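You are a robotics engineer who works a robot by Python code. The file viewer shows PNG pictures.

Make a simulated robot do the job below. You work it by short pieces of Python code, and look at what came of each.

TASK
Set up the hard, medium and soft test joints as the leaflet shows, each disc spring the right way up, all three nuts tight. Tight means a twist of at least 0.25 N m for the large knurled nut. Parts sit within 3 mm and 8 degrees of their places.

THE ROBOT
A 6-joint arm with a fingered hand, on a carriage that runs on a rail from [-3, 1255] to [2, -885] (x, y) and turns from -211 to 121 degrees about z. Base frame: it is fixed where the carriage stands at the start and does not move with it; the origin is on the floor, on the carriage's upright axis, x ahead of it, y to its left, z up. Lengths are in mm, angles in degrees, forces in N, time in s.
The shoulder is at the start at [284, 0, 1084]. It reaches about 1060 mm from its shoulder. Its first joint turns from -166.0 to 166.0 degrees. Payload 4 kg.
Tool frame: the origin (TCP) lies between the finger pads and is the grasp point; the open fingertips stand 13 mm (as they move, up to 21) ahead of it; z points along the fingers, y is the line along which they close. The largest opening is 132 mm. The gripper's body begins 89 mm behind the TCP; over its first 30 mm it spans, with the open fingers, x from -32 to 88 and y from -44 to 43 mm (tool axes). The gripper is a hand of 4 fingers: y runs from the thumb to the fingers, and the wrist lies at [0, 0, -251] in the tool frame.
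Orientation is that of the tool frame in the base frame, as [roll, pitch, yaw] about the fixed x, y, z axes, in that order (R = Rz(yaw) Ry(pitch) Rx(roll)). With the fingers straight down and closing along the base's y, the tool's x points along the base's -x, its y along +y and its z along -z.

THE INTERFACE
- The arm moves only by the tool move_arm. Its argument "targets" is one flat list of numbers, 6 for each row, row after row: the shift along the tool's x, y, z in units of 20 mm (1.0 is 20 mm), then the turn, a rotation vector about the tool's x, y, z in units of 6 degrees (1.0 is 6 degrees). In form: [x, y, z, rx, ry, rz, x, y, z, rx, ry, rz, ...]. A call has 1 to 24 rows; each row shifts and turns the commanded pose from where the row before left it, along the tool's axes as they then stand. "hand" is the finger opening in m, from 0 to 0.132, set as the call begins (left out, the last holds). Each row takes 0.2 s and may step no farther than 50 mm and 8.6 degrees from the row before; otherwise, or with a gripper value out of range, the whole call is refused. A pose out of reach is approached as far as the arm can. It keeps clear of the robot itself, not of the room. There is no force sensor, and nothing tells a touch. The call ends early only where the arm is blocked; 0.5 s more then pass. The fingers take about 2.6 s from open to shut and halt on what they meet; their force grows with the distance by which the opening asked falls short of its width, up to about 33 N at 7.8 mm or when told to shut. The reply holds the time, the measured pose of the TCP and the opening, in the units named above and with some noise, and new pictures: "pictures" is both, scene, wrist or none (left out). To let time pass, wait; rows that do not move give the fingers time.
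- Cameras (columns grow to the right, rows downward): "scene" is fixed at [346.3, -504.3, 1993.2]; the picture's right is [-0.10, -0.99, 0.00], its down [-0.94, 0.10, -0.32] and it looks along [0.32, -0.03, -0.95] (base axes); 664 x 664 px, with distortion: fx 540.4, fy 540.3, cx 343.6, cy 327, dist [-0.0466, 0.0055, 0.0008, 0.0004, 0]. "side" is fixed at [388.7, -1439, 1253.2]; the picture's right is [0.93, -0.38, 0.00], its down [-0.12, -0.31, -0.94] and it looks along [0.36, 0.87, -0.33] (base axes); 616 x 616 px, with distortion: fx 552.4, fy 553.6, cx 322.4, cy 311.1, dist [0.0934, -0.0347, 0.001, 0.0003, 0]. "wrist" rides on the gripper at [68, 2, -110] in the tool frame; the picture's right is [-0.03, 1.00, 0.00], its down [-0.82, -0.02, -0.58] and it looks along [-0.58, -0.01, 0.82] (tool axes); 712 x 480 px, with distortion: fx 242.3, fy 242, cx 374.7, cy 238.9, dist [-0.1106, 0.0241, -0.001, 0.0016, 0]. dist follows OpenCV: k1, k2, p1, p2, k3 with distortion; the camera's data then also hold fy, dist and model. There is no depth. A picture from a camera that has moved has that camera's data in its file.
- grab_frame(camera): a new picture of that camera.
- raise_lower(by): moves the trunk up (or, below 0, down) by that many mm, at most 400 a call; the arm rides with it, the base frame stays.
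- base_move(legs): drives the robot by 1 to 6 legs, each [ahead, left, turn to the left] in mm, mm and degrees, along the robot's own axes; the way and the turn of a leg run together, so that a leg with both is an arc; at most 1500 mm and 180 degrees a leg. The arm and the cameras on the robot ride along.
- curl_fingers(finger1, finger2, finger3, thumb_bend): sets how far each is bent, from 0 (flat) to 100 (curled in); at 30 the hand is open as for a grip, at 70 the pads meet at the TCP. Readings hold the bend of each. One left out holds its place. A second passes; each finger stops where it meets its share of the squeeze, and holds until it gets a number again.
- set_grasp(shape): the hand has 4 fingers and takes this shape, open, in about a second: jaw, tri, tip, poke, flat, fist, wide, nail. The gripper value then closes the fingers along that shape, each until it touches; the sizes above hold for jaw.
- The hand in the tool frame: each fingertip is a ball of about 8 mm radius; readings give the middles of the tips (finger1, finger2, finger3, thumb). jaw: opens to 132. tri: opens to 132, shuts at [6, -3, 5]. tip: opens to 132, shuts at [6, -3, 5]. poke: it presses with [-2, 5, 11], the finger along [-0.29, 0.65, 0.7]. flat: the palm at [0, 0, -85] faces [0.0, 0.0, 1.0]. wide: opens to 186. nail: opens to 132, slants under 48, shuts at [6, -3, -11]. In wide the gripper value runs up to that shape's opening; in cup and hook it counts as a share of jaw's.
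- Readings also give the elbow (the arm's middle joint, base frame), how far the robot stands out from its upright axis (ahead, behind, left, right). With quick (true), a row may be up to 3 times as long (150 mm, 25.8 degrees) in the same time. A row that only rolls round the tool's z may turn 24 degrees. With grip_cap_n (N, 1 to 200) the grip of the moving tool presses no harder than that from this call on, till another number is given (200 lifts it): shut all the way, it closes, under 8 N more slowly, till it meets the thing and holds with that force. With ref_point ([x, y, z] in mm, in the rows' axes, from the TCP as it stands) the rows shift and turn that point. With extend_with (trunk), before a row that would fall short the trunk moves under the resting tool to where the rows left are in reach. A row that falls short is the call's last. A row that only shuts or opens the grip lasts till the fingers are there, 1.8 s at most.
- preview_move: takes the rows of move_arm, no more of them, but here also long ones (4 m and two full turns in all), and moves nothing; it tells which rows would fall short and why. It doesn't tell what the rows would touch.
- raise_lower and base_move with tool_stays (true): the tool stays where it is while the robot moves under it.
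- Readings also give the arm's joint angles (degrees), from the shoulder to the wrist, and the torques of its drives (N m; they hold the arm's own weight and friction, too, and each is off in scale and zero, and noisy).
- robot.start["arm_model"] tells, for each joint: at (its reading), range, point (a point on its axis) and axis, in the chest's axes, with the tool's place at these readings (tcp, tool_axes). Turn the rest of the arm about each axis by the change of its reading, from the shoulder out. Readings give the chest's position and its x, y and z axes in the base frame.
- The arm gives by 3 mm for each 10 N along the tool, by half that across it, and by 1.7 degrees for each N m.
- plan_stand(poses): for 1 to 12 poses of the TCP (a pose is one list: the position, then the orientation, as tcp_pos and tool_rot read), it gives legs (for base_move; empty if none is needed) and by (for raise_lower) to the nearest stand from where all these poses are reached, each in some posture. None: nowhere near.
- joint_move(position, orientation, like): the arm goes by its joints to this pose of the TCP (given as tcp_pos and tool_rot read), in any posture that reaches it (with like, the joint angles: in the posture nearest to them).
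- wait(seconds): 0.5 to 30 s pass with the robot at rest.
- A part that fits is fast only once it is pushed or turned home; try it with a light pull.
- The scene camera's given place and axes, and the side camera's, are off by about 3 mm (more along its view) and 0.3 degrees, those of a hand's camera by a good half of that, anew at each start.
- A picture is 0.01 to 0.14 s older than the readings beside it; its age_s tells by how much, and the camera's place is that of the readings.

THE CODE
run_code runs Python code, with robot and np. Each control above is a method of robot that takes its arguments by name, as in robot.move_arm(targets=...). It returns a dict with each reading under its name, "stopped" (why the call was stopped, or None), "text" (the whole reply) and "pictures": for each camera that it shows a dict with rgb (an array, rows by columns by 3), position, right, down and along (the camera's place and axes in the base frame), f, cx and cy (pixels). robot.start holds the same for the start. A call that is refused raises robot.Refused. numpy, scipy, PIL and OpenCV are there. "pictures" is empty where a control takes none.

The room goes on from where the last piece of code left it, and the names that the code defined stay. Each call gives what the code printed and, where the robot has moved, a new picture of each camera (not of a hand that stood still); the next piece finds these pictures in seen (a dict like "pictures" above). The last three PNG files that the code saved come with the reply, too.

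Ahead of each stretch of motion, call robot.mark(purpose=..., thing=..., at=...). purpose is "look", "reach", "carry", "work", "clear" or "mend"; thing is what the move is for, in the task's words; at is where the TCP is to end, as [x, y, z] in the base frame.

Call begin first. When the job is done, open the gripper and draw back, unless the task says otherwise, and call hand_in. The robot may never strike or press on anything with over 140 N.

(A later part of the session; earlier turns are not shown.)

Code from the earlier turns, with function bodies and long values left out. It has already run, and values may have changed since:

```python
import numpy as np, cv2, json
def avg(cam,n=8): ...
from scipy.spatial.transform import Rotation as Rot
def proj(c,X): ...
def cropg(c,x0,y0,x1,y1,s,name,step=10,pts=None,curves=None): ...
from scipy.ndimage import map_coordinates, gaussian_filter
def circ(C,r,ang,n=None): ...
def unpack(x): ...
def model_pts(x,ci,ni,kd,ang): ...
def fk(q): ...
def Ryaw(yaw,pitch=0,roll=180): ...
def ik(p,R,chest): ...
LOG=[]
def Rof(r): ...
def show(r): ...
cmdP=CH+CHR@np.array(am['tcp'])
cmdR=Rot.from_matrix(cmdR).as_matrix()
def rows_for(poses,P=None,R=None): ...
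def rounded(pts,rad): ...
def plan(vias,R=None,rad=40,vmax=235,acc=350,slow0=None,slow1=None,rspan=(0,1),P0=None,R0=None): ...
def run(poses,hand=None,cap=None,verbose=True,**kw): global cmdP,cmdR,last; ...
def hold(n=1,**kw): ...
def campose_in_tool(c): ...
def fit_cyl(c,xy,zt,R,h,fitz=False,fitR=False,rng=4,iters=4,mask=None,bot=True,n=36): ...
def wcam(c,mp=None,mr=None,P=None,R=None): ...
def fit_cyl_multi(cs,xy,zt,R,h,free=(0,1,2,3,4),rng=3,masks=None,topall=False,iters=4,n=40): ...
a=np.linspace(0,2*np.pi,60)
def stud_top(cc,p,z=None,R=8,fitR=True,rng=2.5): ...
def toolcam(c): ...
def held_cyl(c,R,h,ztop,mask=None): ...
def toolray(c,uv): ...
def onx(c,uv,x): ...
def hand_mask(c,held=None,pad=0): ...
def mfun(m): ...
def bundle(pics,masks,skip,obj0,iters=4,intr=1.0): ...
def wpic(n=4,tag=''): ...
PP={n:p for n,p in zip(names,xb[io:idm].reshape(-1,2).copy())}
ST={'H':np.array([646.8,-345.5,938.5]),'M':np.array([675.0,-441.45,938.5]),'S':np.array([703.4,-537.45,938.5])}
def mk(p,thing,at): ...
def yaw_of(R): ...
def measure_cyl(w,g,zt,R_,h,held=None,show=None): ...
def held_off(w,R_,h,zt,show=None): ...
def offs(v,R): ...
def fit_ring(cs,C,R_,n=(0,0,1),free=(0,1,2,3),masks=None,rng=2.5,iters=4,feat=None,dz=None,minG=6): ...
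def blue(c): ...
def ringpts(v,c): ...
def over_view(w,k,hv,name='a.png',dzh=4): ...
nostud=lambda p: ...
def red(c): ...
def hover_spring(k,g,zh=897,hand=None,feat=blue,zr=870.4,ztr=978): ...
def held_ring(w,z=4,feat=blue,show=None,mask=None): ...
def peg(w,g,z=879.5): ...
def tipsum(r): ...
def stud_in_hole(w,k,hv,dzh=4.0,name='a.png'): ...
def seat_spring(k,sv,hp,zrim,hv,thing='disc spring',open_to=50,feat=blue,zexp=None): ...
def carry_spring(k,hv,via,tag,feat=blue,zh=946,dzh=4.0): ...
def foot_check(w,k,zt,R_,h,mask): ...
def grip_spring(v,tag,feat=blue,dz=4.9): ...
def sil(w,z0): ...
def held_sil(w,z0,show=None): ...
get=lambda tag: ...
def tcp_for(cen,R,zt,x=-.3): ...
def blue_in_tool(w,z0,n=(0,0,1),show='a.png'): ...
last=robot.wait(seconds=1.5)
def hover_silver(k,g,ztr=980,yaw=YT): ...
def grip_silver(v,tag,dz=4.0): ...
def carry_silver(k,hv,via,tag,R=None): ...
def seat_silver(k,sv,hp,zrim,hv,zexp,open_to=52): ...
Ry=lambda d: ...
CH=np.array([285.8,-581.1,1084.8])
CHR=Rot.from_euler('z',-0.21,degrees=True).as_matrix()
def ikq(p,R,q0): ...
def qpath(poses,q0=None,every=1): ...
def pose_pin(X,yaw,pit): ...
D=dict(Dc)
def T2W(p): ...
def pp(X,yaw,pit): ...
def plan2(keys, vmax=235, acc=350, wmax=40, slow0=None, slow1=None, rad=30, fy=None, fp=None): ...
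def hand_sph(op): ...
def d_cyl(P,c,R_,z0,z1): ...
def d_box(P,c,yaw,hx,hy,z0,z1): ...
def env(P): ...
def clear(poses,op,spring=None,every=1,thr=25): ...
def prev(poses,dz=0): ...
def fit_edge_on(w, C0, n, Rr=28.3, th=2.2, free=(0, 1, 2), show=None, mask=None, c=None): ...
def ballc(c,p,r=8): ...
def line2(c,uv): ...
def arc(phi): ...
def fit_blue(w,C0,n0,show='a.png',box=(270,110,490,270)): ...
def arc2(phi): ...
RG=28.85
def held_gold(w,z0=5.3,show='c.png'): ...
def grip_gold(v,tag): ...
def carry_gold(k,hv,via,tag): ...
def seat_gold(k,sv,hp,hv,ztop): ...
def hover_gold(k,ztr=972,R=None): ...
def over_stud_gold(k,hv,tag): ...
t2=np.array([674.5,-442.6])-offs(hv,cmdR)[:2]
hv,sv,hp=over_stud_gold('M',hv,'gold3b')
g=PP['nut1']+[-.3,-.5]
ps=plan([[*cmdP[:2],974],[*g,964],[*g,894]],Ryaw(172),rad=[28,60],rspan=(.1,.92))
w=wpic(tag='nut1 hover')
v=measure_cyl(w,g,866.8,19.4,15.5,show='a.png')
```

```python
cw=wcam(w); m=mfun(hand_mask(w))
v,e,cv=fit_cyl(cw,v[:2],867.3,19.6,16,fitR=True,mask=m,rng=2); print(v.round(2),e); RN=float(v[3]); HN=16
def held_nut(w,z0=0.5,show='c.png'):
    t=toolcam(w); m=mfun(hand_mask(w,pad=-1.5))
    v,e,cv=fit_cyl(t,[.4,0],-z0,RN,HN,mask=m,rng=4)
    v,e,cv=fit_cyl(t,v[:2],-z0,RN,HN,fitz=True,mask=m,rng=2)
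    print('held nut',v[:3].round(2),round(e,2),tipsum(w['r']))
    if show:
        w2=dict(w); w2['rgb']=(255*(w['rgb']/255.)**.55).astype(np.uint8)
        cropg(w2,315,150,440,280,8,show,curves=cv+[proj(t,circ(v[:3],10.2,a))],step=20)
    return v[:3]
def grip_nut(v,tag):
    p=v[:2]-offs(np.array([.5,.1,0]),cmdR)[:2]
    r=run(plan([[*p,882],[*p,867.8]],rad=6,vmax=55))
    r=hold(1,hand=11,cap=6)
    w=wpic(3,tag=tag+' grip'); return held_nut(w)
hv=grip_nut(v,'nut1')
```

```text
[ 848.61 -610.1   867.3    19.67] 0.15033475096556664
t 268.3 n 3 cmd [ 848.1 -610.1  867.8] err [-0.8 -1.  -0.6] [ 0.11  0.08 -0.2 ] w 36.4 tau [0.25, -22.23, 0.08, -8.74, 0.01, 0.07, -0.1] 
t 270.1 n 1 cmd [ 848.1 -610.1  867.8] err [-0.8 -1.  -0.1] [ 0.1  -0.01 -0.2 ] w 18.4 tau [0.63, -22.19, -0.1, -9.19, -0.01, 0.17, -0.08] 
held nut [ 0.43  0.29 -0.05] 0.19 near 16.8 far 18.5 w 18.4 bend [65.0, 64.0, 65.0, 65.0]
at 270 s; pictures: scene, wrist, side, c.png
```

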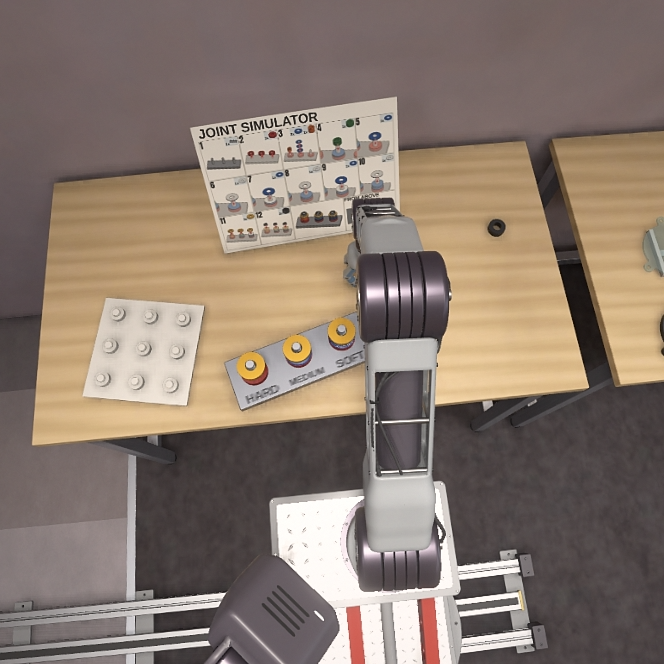

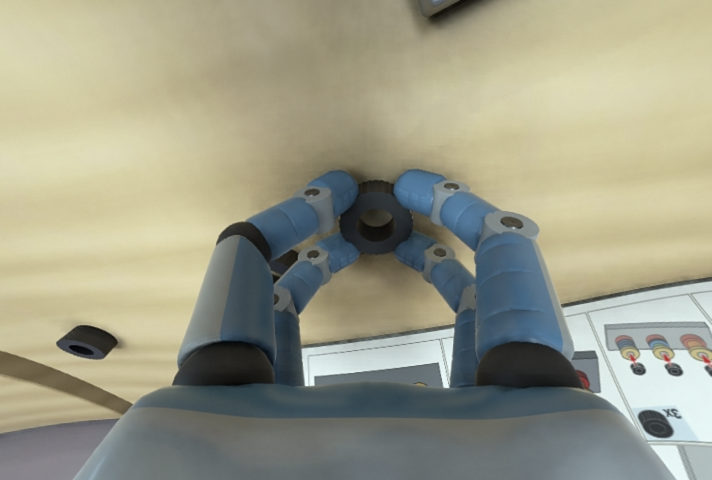

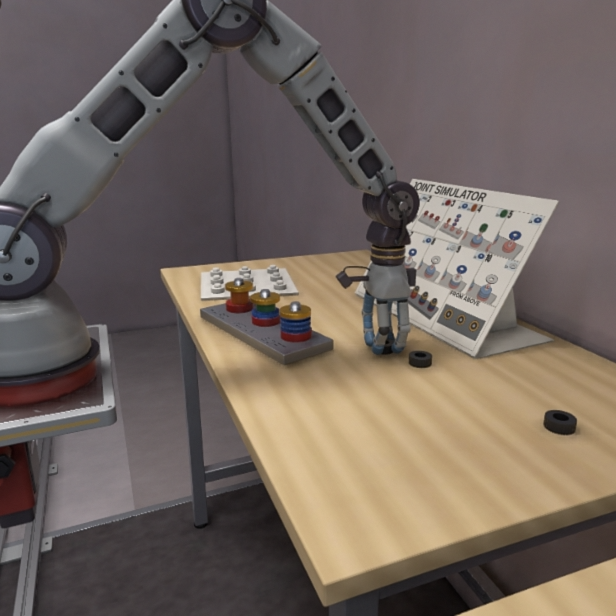

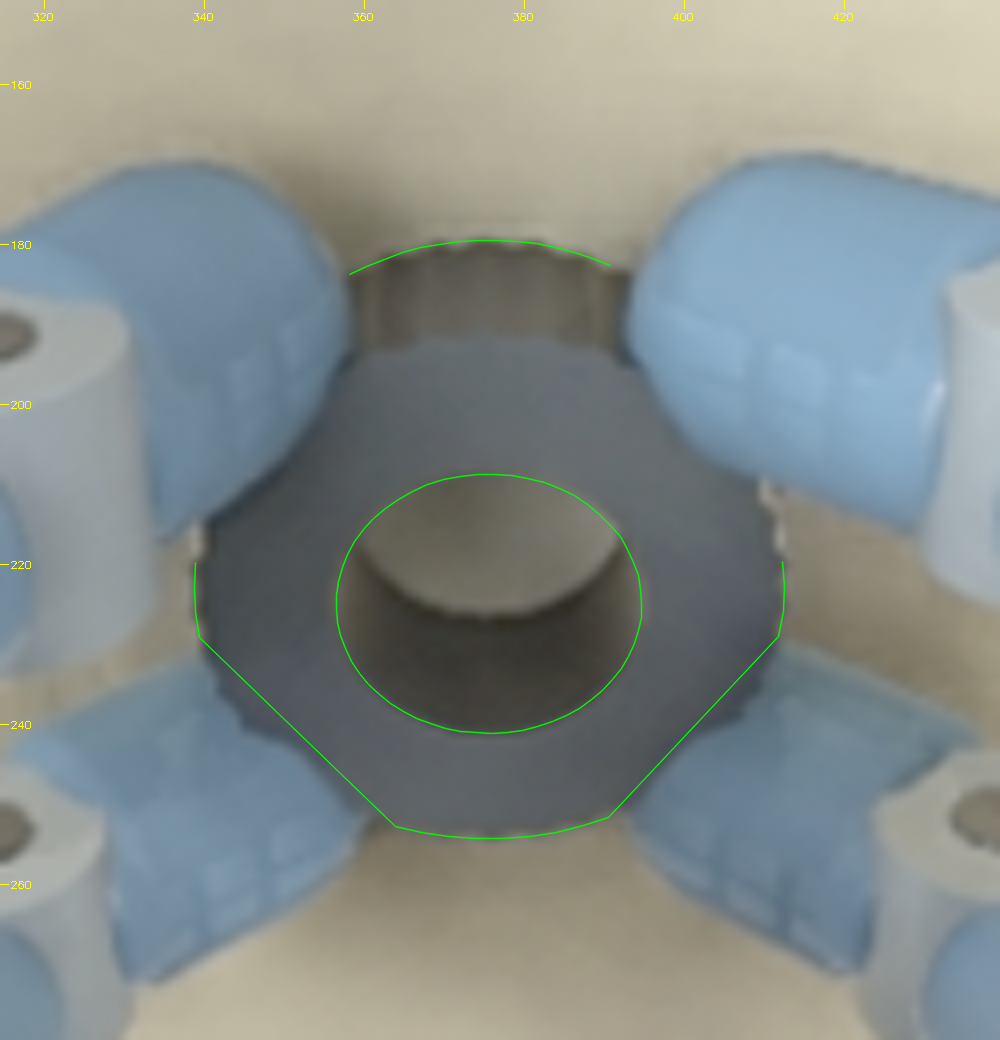

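```python
def yaw_for(xy,q7):
    q1=-np.degrees(np.arctan2(xy[1]-CH[1],xy[0]-CH[0]))+0.2
    return 180-(q7+90+q1)
def over_stud_nut(k,hv,tag):
    w=wpic(6,tag=tag+' over '+k); hv=held_nut(w,-hv[2],show=None); cw=wcam(w); t=toolcam(w)
    hs=[proj(t,circ(hv-[0,0,d],9.4,a)).astype(np.float32) for d in(0,HN)]
    inside=lambda p:np.array([all(cv2.pointPolygonTest(h,(float(u),float(v)),False)>0 for h in hs) for u,v in p])
    hp=w['P']+offs(hv,w['R'])
    sv,e,n_,O=fit_ring([cw],[*hp[:2],938.5],8,free=(0,1),masks=[inside],rng=2.5,minG=3)
    vg,eg,cv=fit_cyl(cw,hp[:2],926.8,RG,8,mask=mfun(hand_mask(w,held=(RN,0,HN))),rng=2.5)
    print('stud',sv[:2].round(2),round(e,2),n_,'washer',vg[:2].round(2),round(eg,2),'hole at',hp.round(2))
    cropg(w,310,140,445,275,7,'a.png',curves=[ringpts(sv,cw),proj(t,circ(hv,10.2,a))]+cv)
    return hv,sv,hp
Rn=Ryaw(yaw_for(ST['H'],-165)); t2=np.array([647,-346.3])-offs(hv,Rn)[:2]
mk('carry','knurled nut',[*t2,950])
ps=plan([[*cmdP[:2],940],[*t2,990],[*t2,958]],Rn,rad=[45,26],vmax=200,acc=260,slow0=(7,28),rspan=(.06,.93)); print(len(ps)); clear(ps,18,thr=12); q=qpath(ps,every=30)
assert q[-1]>-169
r=run(ps); print(r['joint angles']); hv,sv,hp=over_stud_nut('H',hv,'nut1')
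```

```text
22
0 [ 831. -608.  868.] [(np.float64(7.2), 'table', 'near0')]
21 [ 653. -363.  953.] [(np.float64(11.5), 'H', 'far0')]
0 [ 848. -610.  872.] [  3.  39. 103.   0.  39. -85.] dq 0.0 0.0
21 [ 647. -347.  958.] [ -33.   17.  124.    0.   39. -165.] dq 1.0 0.0
t 274.9 n 22 cmd [ 647.4 -346.6  958. ] err [-2.7  0.3  0.5] [ 0.16  0.16 -0.1 ] w 18.5 tau [0.84, -14.47, 0.08, -9.05, 0.04, 0.0, -0.15] 
[-33.1, 17.2, 0.0, 123.8, 0.4, 39.0, -165.2]
held nut [ 0.62  0.18 -0.5 ] 0.2 near 16.8 far 18.5 w 18.5 bend [65.0, 65.0, 65.0, 65.0]
stud [ 647.32 -347.43] 0.1 28 washer [ 646.36 -345.27] 0.38 hole at [ 647.05 -346.08  957.5 ]
at 275 s; pictures: scene, wrist, side, a.png
```

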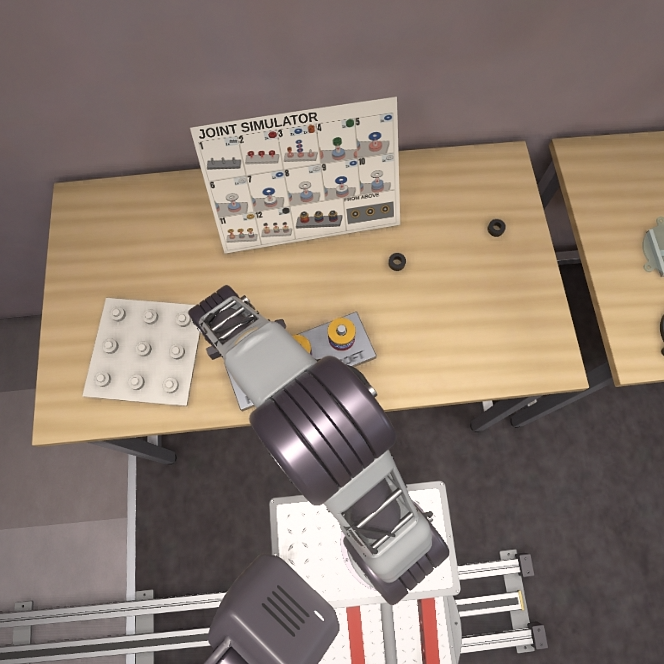

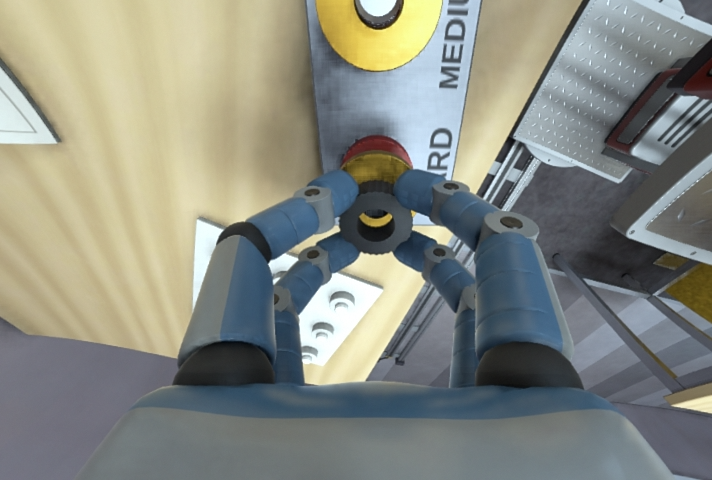

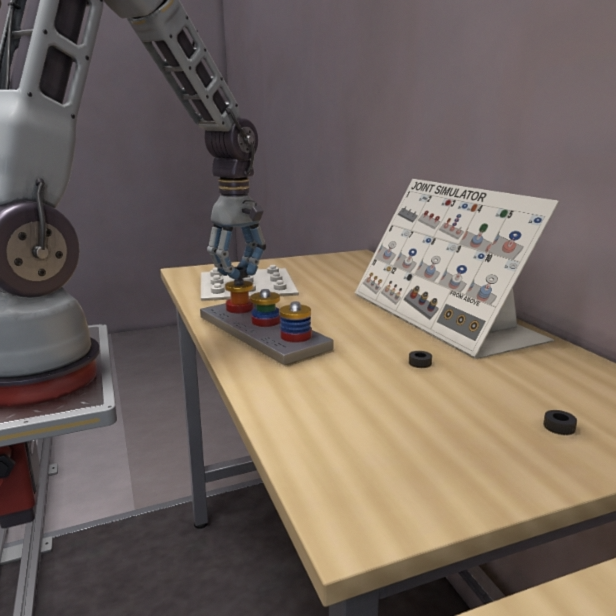

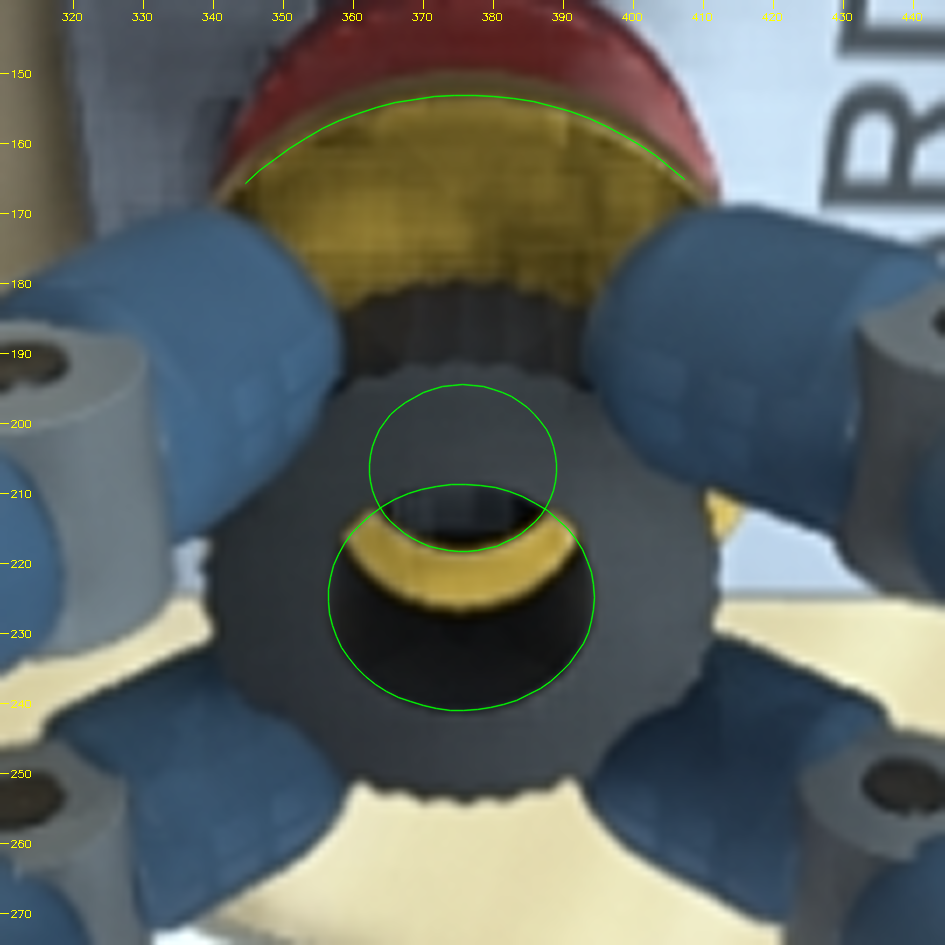

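```python
t2=cmdP[:2]+(np.array([647.3,-346.95])-hp[:2])
r=run(plan([[*t2,956.8],[*t2,949.0]],rad=1,vmax=16))
def nut_state(tag,show='a.png',z0=None):
    w=wpic(6,tag=tag); hv=held_nut(w,0.3 if z0 is None else z0,show=None); t=toolcam(w)
    w2=dict(w); w2['rgb']=(255*(w['rgb']/255.)**.55).astype(np.uint8)
    cropg(w2,315,140,440,280,8,show,curves=[proj(t,circ(hv,10.2,a)),proj(t,circ([hv[0],hv[1],938.5-cmdP[2]],8,a))],step=20)
    return w,hv
w,hv=nut_state('nut1 down')
```

```text
t 275.7 n 3 cmd [ 647.7 -347.5  949. ] err [0.4 0.1 2.4] [ 0.29  0.09 -0.1 ] w 18.5 tau [1.91, -13.44, 0.08, -7.97, -0.23, -0.13, -0.15] 
held nut [0.62 0.28 0.08] 0.18 near 16.8 far 18.5 w 18.5 bend [65.0, 65.0, 65.0, 65.0]
at 276 s; pictures: scene, wrist, side, a.png
```

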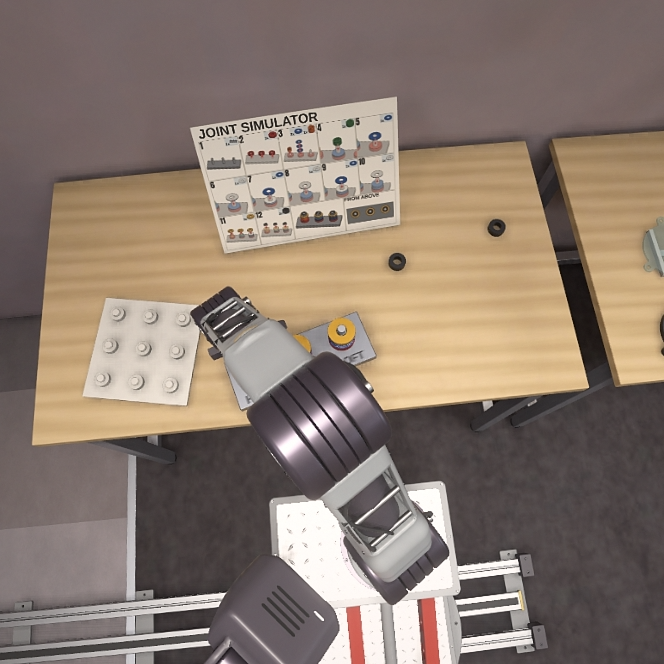

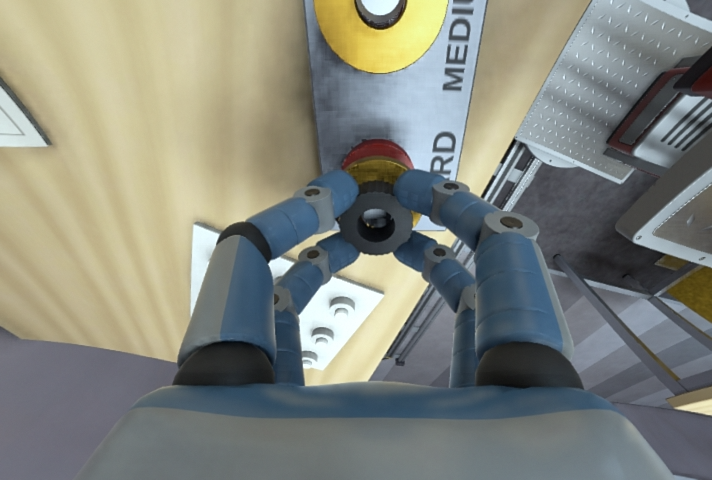

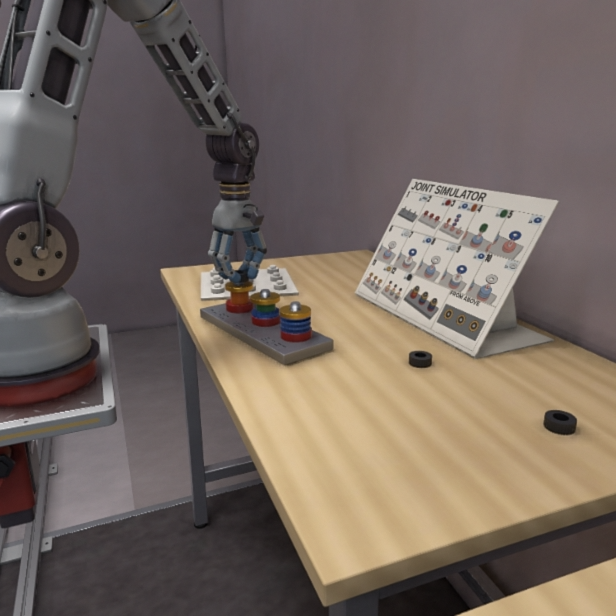

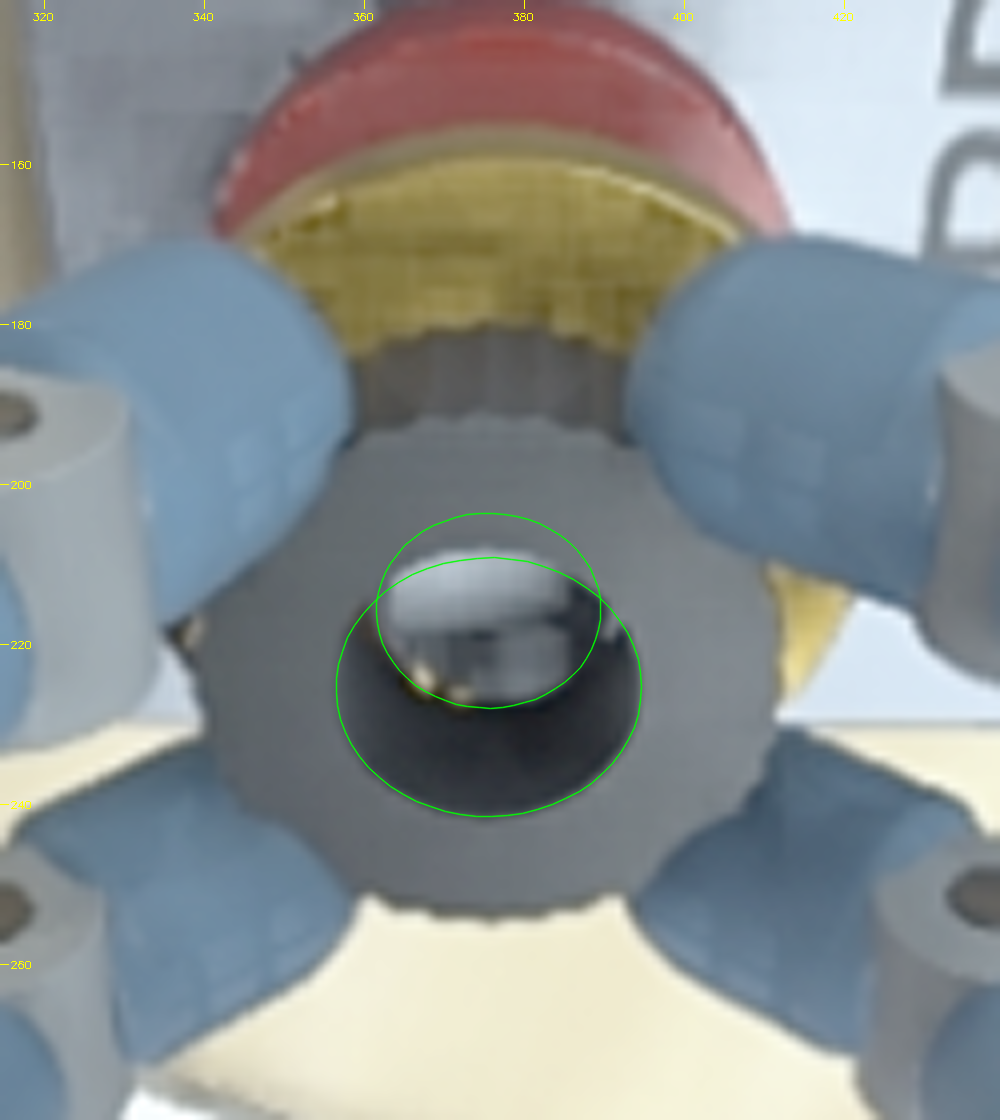

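```python
def Rz(d): return Rot.from_euler('z',d,degrees=True).as_matrix()
def turn_rows(deg,step=23.9,first=None):
    # deg>0: clockwise from above; first: optional position reached in an opening row of 8 degrees
    out=[]; P=cmdP.copy(); done=0.; sg=np.sign(deg)
    if first is not None:
        P=np.array(first,float); done=min(8.,abs(deg)); out.append((P,cmdR@Rz(sg*done)))
    n=int(np.ceil((abs(deg)-done)/step-1e-9))
    for i in range(1,n+1): out.append((P,cmdR@Rz(sg*(done+(abs(deg)-done)*i/n))))
    return out
print(Rot.from_matrix(cmdR@Rz(10)).as_euler('xyz',degrees=True),Rot.from_matrix(cmdR).as_euler('xyz',degrees=True))
mk('work','knurled nut',[647.0,-347.0,943])
r=run(turn_rows(165,first=[cmdP[0]-.75,cmdP[1]+.6,948.6])); print(r['joint angles'])
w,hv=nut_state('nut1 half')
```

```text
[180.           0.         -82.10416618] [180.           0.         -72.10416618]
t 277.6 n 8 cmd [ 646.9 -346.9  948.6] err [-1.2  1.6 -0.3] [-0.02  0.22 -0.2 ] w 18.5 tau [2.69, -15.78, 0.32, -10.64, -0.49, -0.16, 0.0] 
[-33.2, 18.4, 0.0, 124.2, 0.2, 37.8, 0.2]
held nut [0.08 0.35 0.27] 0.19 near 16.8 far 16.5 w 18.5 bend [65.0, 65.0, 65.0, 65.0]
at 278 s; pictures: scene, wrist, side, a.png
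```

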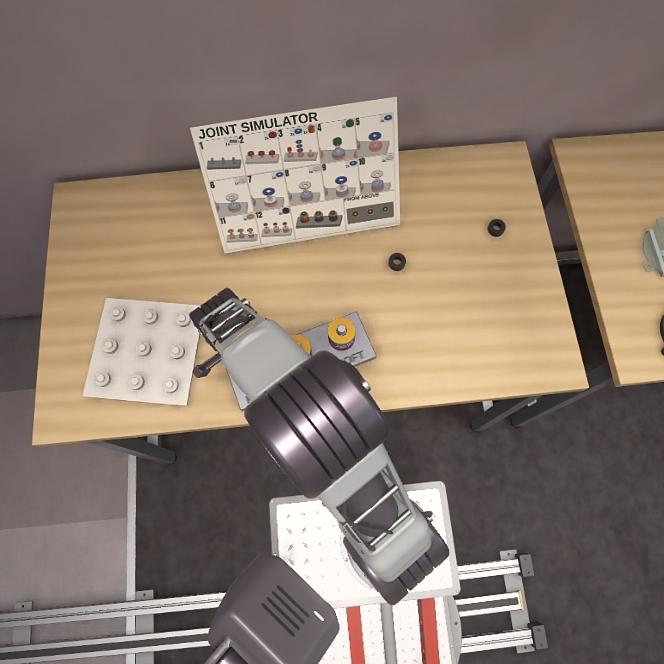

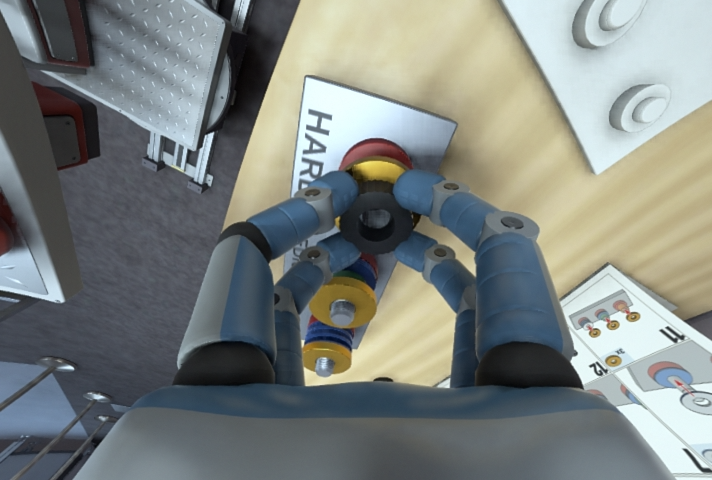

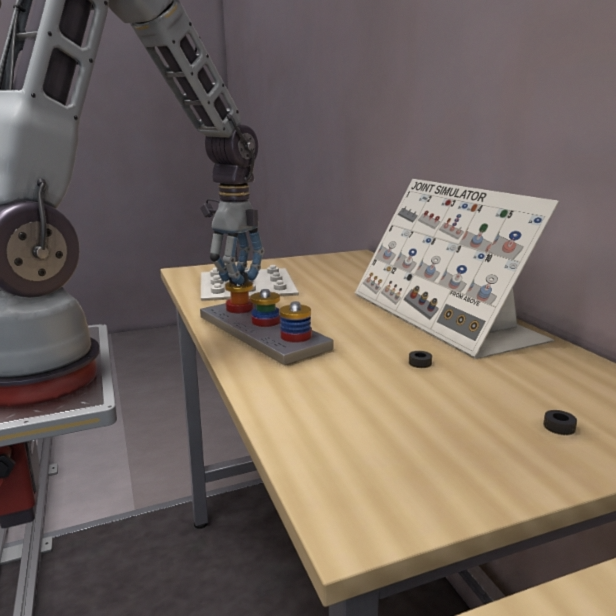

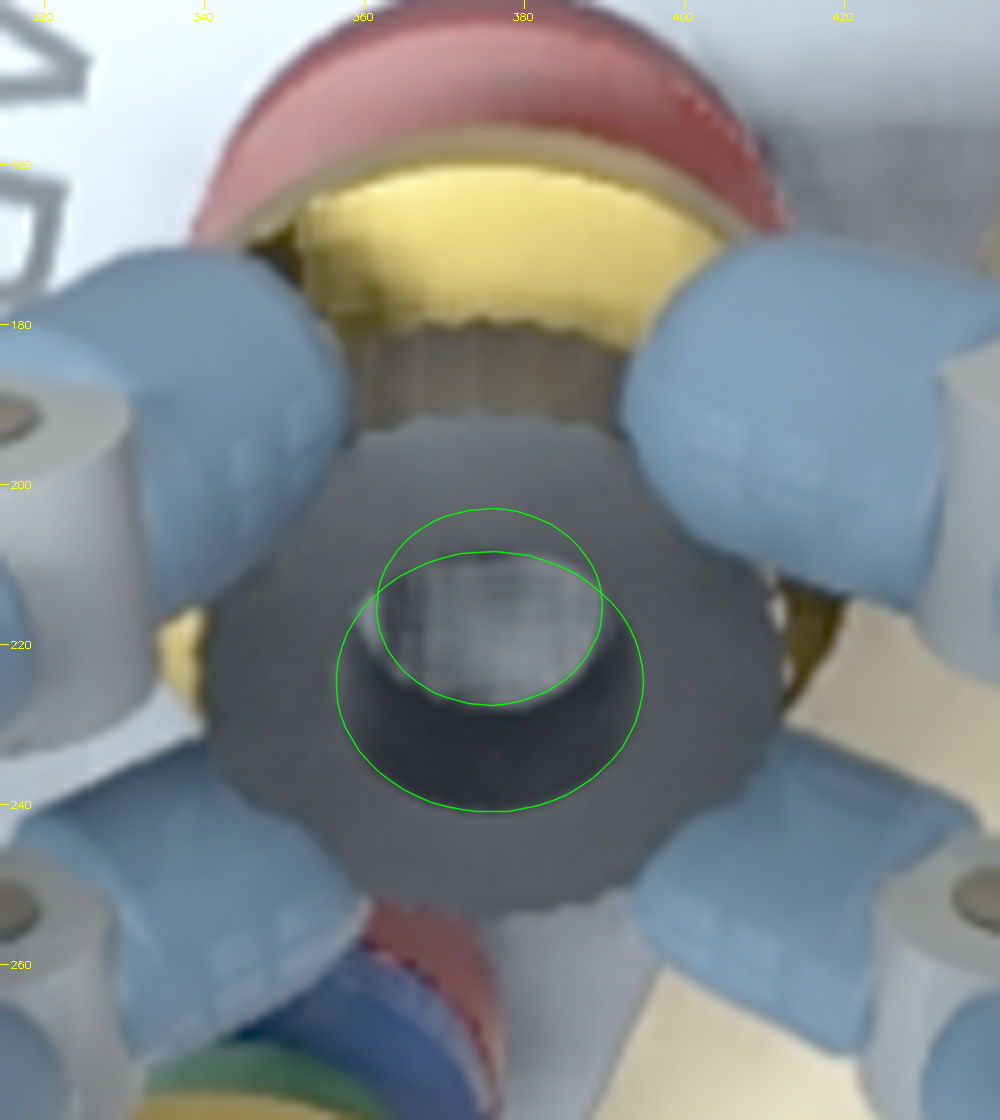

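```python
def wrench(r,tau0):
    q=np.array(r['joint angles']); p0,R0=fk(q); J=[]
    for i in(0,1,3,4,5):
        qq=q.copy(); qq[i]+=.01; p1,R1=fk(qq); J.append(CHR@((p1+R1[:,2]*8)-(p0+R0[:,2]*8))/np.radians(.01)/1000)
    J=np.array(J); dt=(np.array(r['joint torques'])-tau0)[[0,1,3,4,5]]; sg=np.array([.3,.6,.5,.06,.08])
    return np.linalg.lstsq(-J/sg[:,None],dt/sg,rcond=None)[0]
tauH=np.array([.45,-15.0,0,-8.6,0,.05,-.1])
for L in LOG[-3:]: print(wrench(L['r'],tauH).round(1))
def stud_depth(w,hv):
    t=toolcam(w); c=np.array([hv[0],hv[1]]); an=np.linspace(-.9,.9,25); g=cv2.cvtColor(w['rgb'],cv2.COLOR_RGB2GRAY).astype(float); ds=np.arange(1,13.5,.05); s=[]
    for d in ds:
        p0=proj(t,circ([*c,hv[2]-d],7.6,an)); p1=proj(t,circ([*c,hv[2]-d],8.4,an))
        s.append((map_coordinates(g,[p0[:,1],p0[:,0]],order=1)-map_coordinates(g,[p1[:,1],p1[:,0]],order=1)).mean())
    return ds[np.argmax(s)].round(2),round(max(s),1)
for tag in('nut1 down','nut1 half'):
    ww=get(tag); h_=held_nut(ww,0.3,show=None); print(stud_depth(ww,h_))
sd=avg('side',10); D['rgb']=sd['rgb']; cropg(D,205,245,325,345,9,'b.png',step=10)
```

```text
[-0.2 -0.1  0.4]
[-1.6  1.2  3.8]
[-2.7  2.5 -3. ]
held nut [0.62 0.28 0.08] 0.18 near 16.8 far 18.5 w 18.5 bend [65.0, 65.0, 65.0, 65.0]
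(np.float64(11.05), np.float64(29.7))
held nut [0.08 0.35 0.27] 0.19 near 16.8 far 16.5 w 18.5 bend [65.0, 65.0, 65.0, 65.0]
(np.float64(9.95), np.float64(24.3))
at 278 s; pictures: b.png
```

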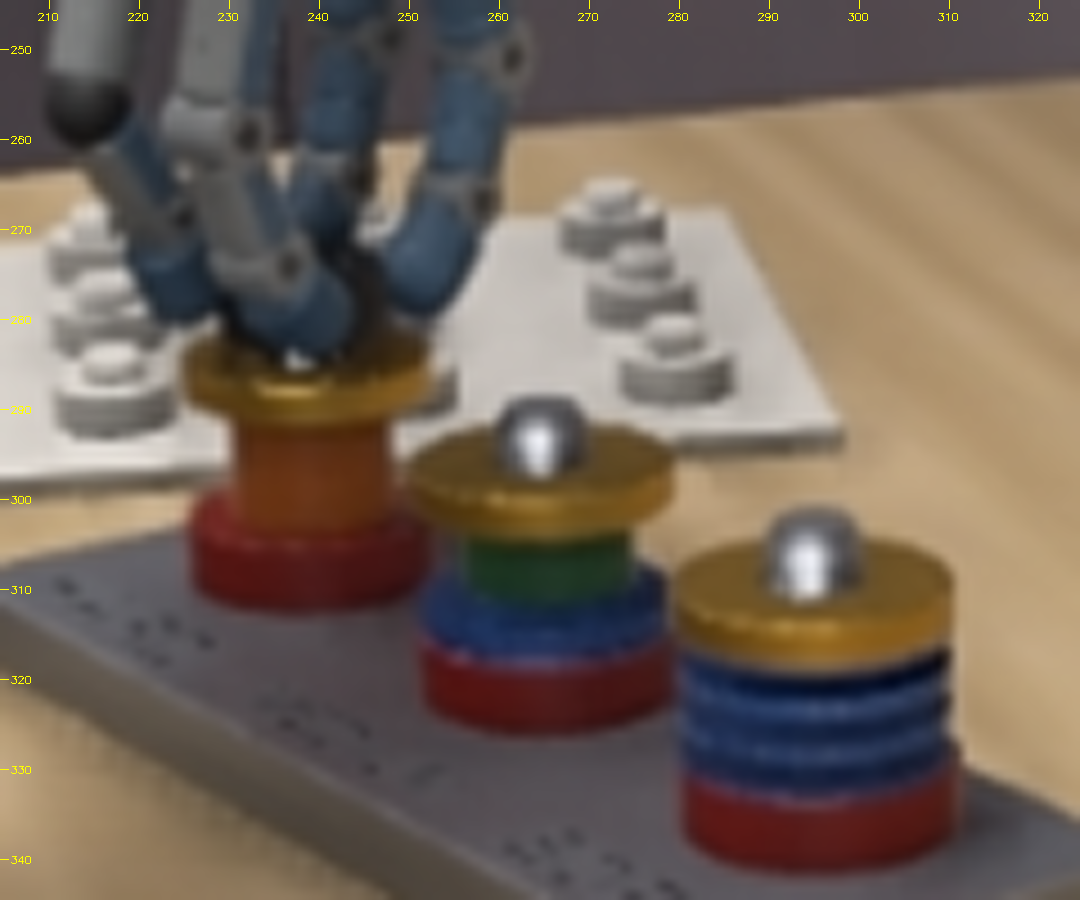

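```python
r=run(turn_rows(166,first=[cmdP[0]-.45,cmdP[1]+.45,946.9])); print(r['joint angles'],wrench(r,tauH).round(1))
w,hv=nut_state('nut1 t1'); print(stud_depth(w,hv))
```

```text
t 279.7 n 8 cmd [ 646.5 -346.4  946.9] err [ 0.5 -1.   0.7] [ 0.21  0.08 -0.4 ] w 18.2 tau [0.89, -14.4, 0.12, -8.49, -0.1, 0.21, -0.01] 
[-33.1, 18.3, 0.0, 124.4, 0.4, 37.2, 166.1] [0.1 0.9 0.5]
held nut [0.41 0.18 0.  ] 0.25 near 15.2 far 17.7 w 18.2 bend [65.0, 65.0, 65.0, 65.0]
(np.float64(9.2), np.float64(49.0))
at 280 s; pictures: scene, wrist, side, a.png
```

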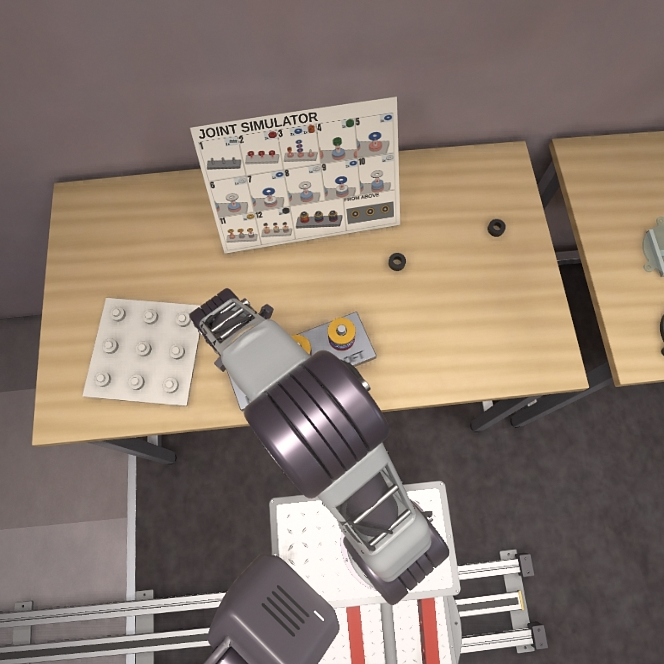

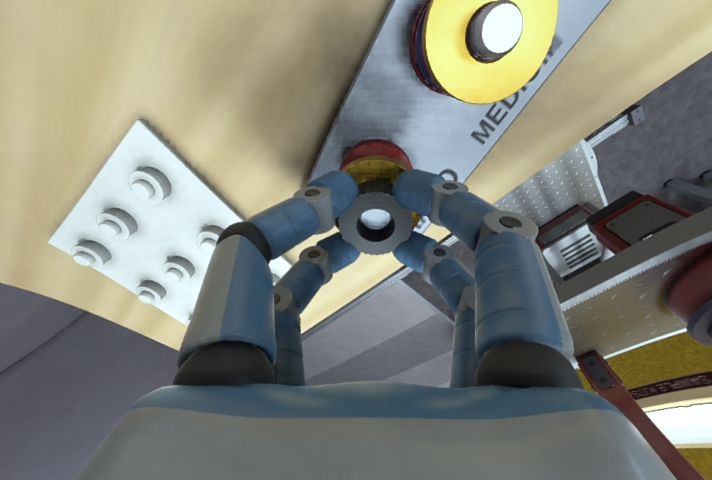

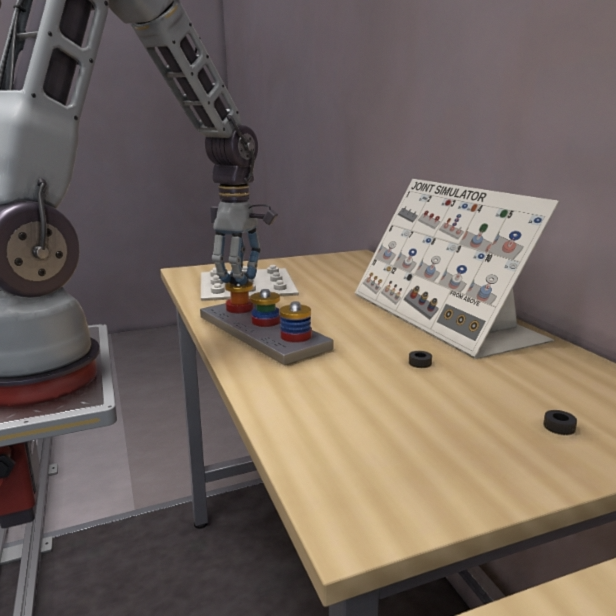

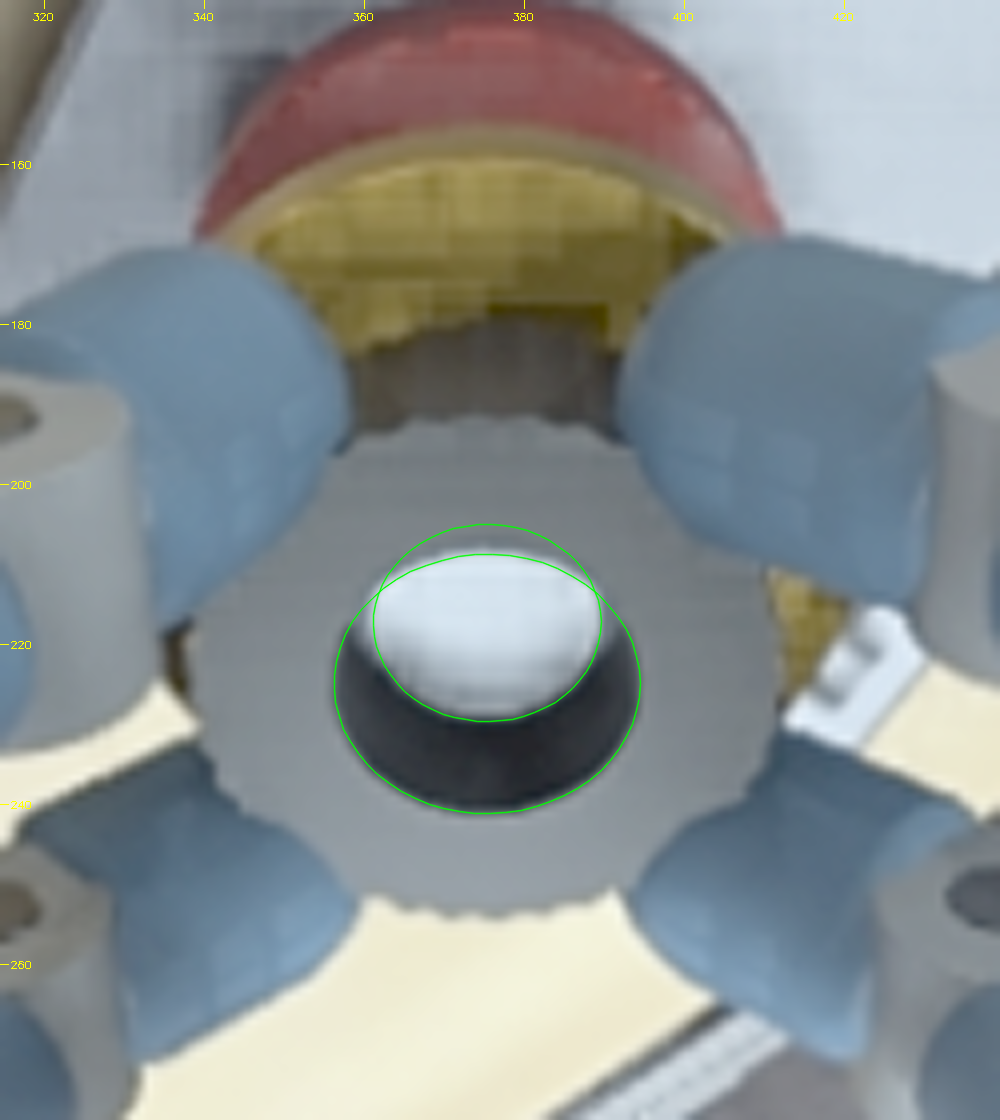

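```python
def q7(): return last['joint angles'][6]
def zero(): return [(cmdP.copy(),cmdR.copy())]
def unwind(deg=None,op=34):
    deg=q7()+166 if deg is None else deg
    return run(zero()+turn_rows(-deg),hand=op)
def stroke(deg,dz,cap=9,hand=8,dxy=(0,0)):
    r=run(zero()+turn_rows(deg,first=cmdP+[*dxy,-dz]),hand=hand,cap=cap); print('   q7',q7(),'F',wrench(r,tau0).round(1)); return r
tau0=tauH
unwind(); w=wpic(4,tag='nut1 open1')
t=toolcam(w); vv,e,cv=fit_cyl(t,[.4,.2],.5,RN,HN,fitz=True,mask=mfun(hand_mask(w,pad=-1)),rng=3); print('free nut',vv.round(2),round(e,2),stud_depth(w,vv))
w2=dict(w); w2['rgb']=(255*(w['rgb']/255.)**.55).astype(np.uint8); cropg(w2,315,140,440,280,8,'b.png',curves=cv,step=20)
assert np.abs(vv[:2]).max()<2.5
stroke(332,1.1)
w,hv=nut_state('nut1 t2'); print(stud_depth(w,hv))
```

```text
t 284.0 n 15 cmd [ 646.5 -346.4  946.9] err [-0.6  0.2  0.1] [0.16 0.16 0.  ] w 34.2 tau [0.89, -15.12, -0.17, -8.15, -0.1, 0.04, -0.02] 
free nut [ 0.08  0.32  0.15 19.67] 0.19 (np.float64(9.2), np.float64(28.8))
t 288.3 n 16 cmd [ 646.5 -346.4  945.8] err [ 0.2  0.1 -0.6] [ 0.21  0.08 -0.2 ] w 19.1 tau [0.06, -16.4, 0.15, -9.53, 0.04, -0.02, -0.12] 
   q7 166.0 F [-0.  -0.5 -3.1]
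held nut [ 0.44 -0.41  0.83] 0.18 near 16.8 far 16.9 w 19.1 bend [65.0, 65.0, 65.0, 64.0]
(np.float64(7.75), np.float64(59.3))
at 288 s; pictures: scene, wrist, side, b.png, a.png
```

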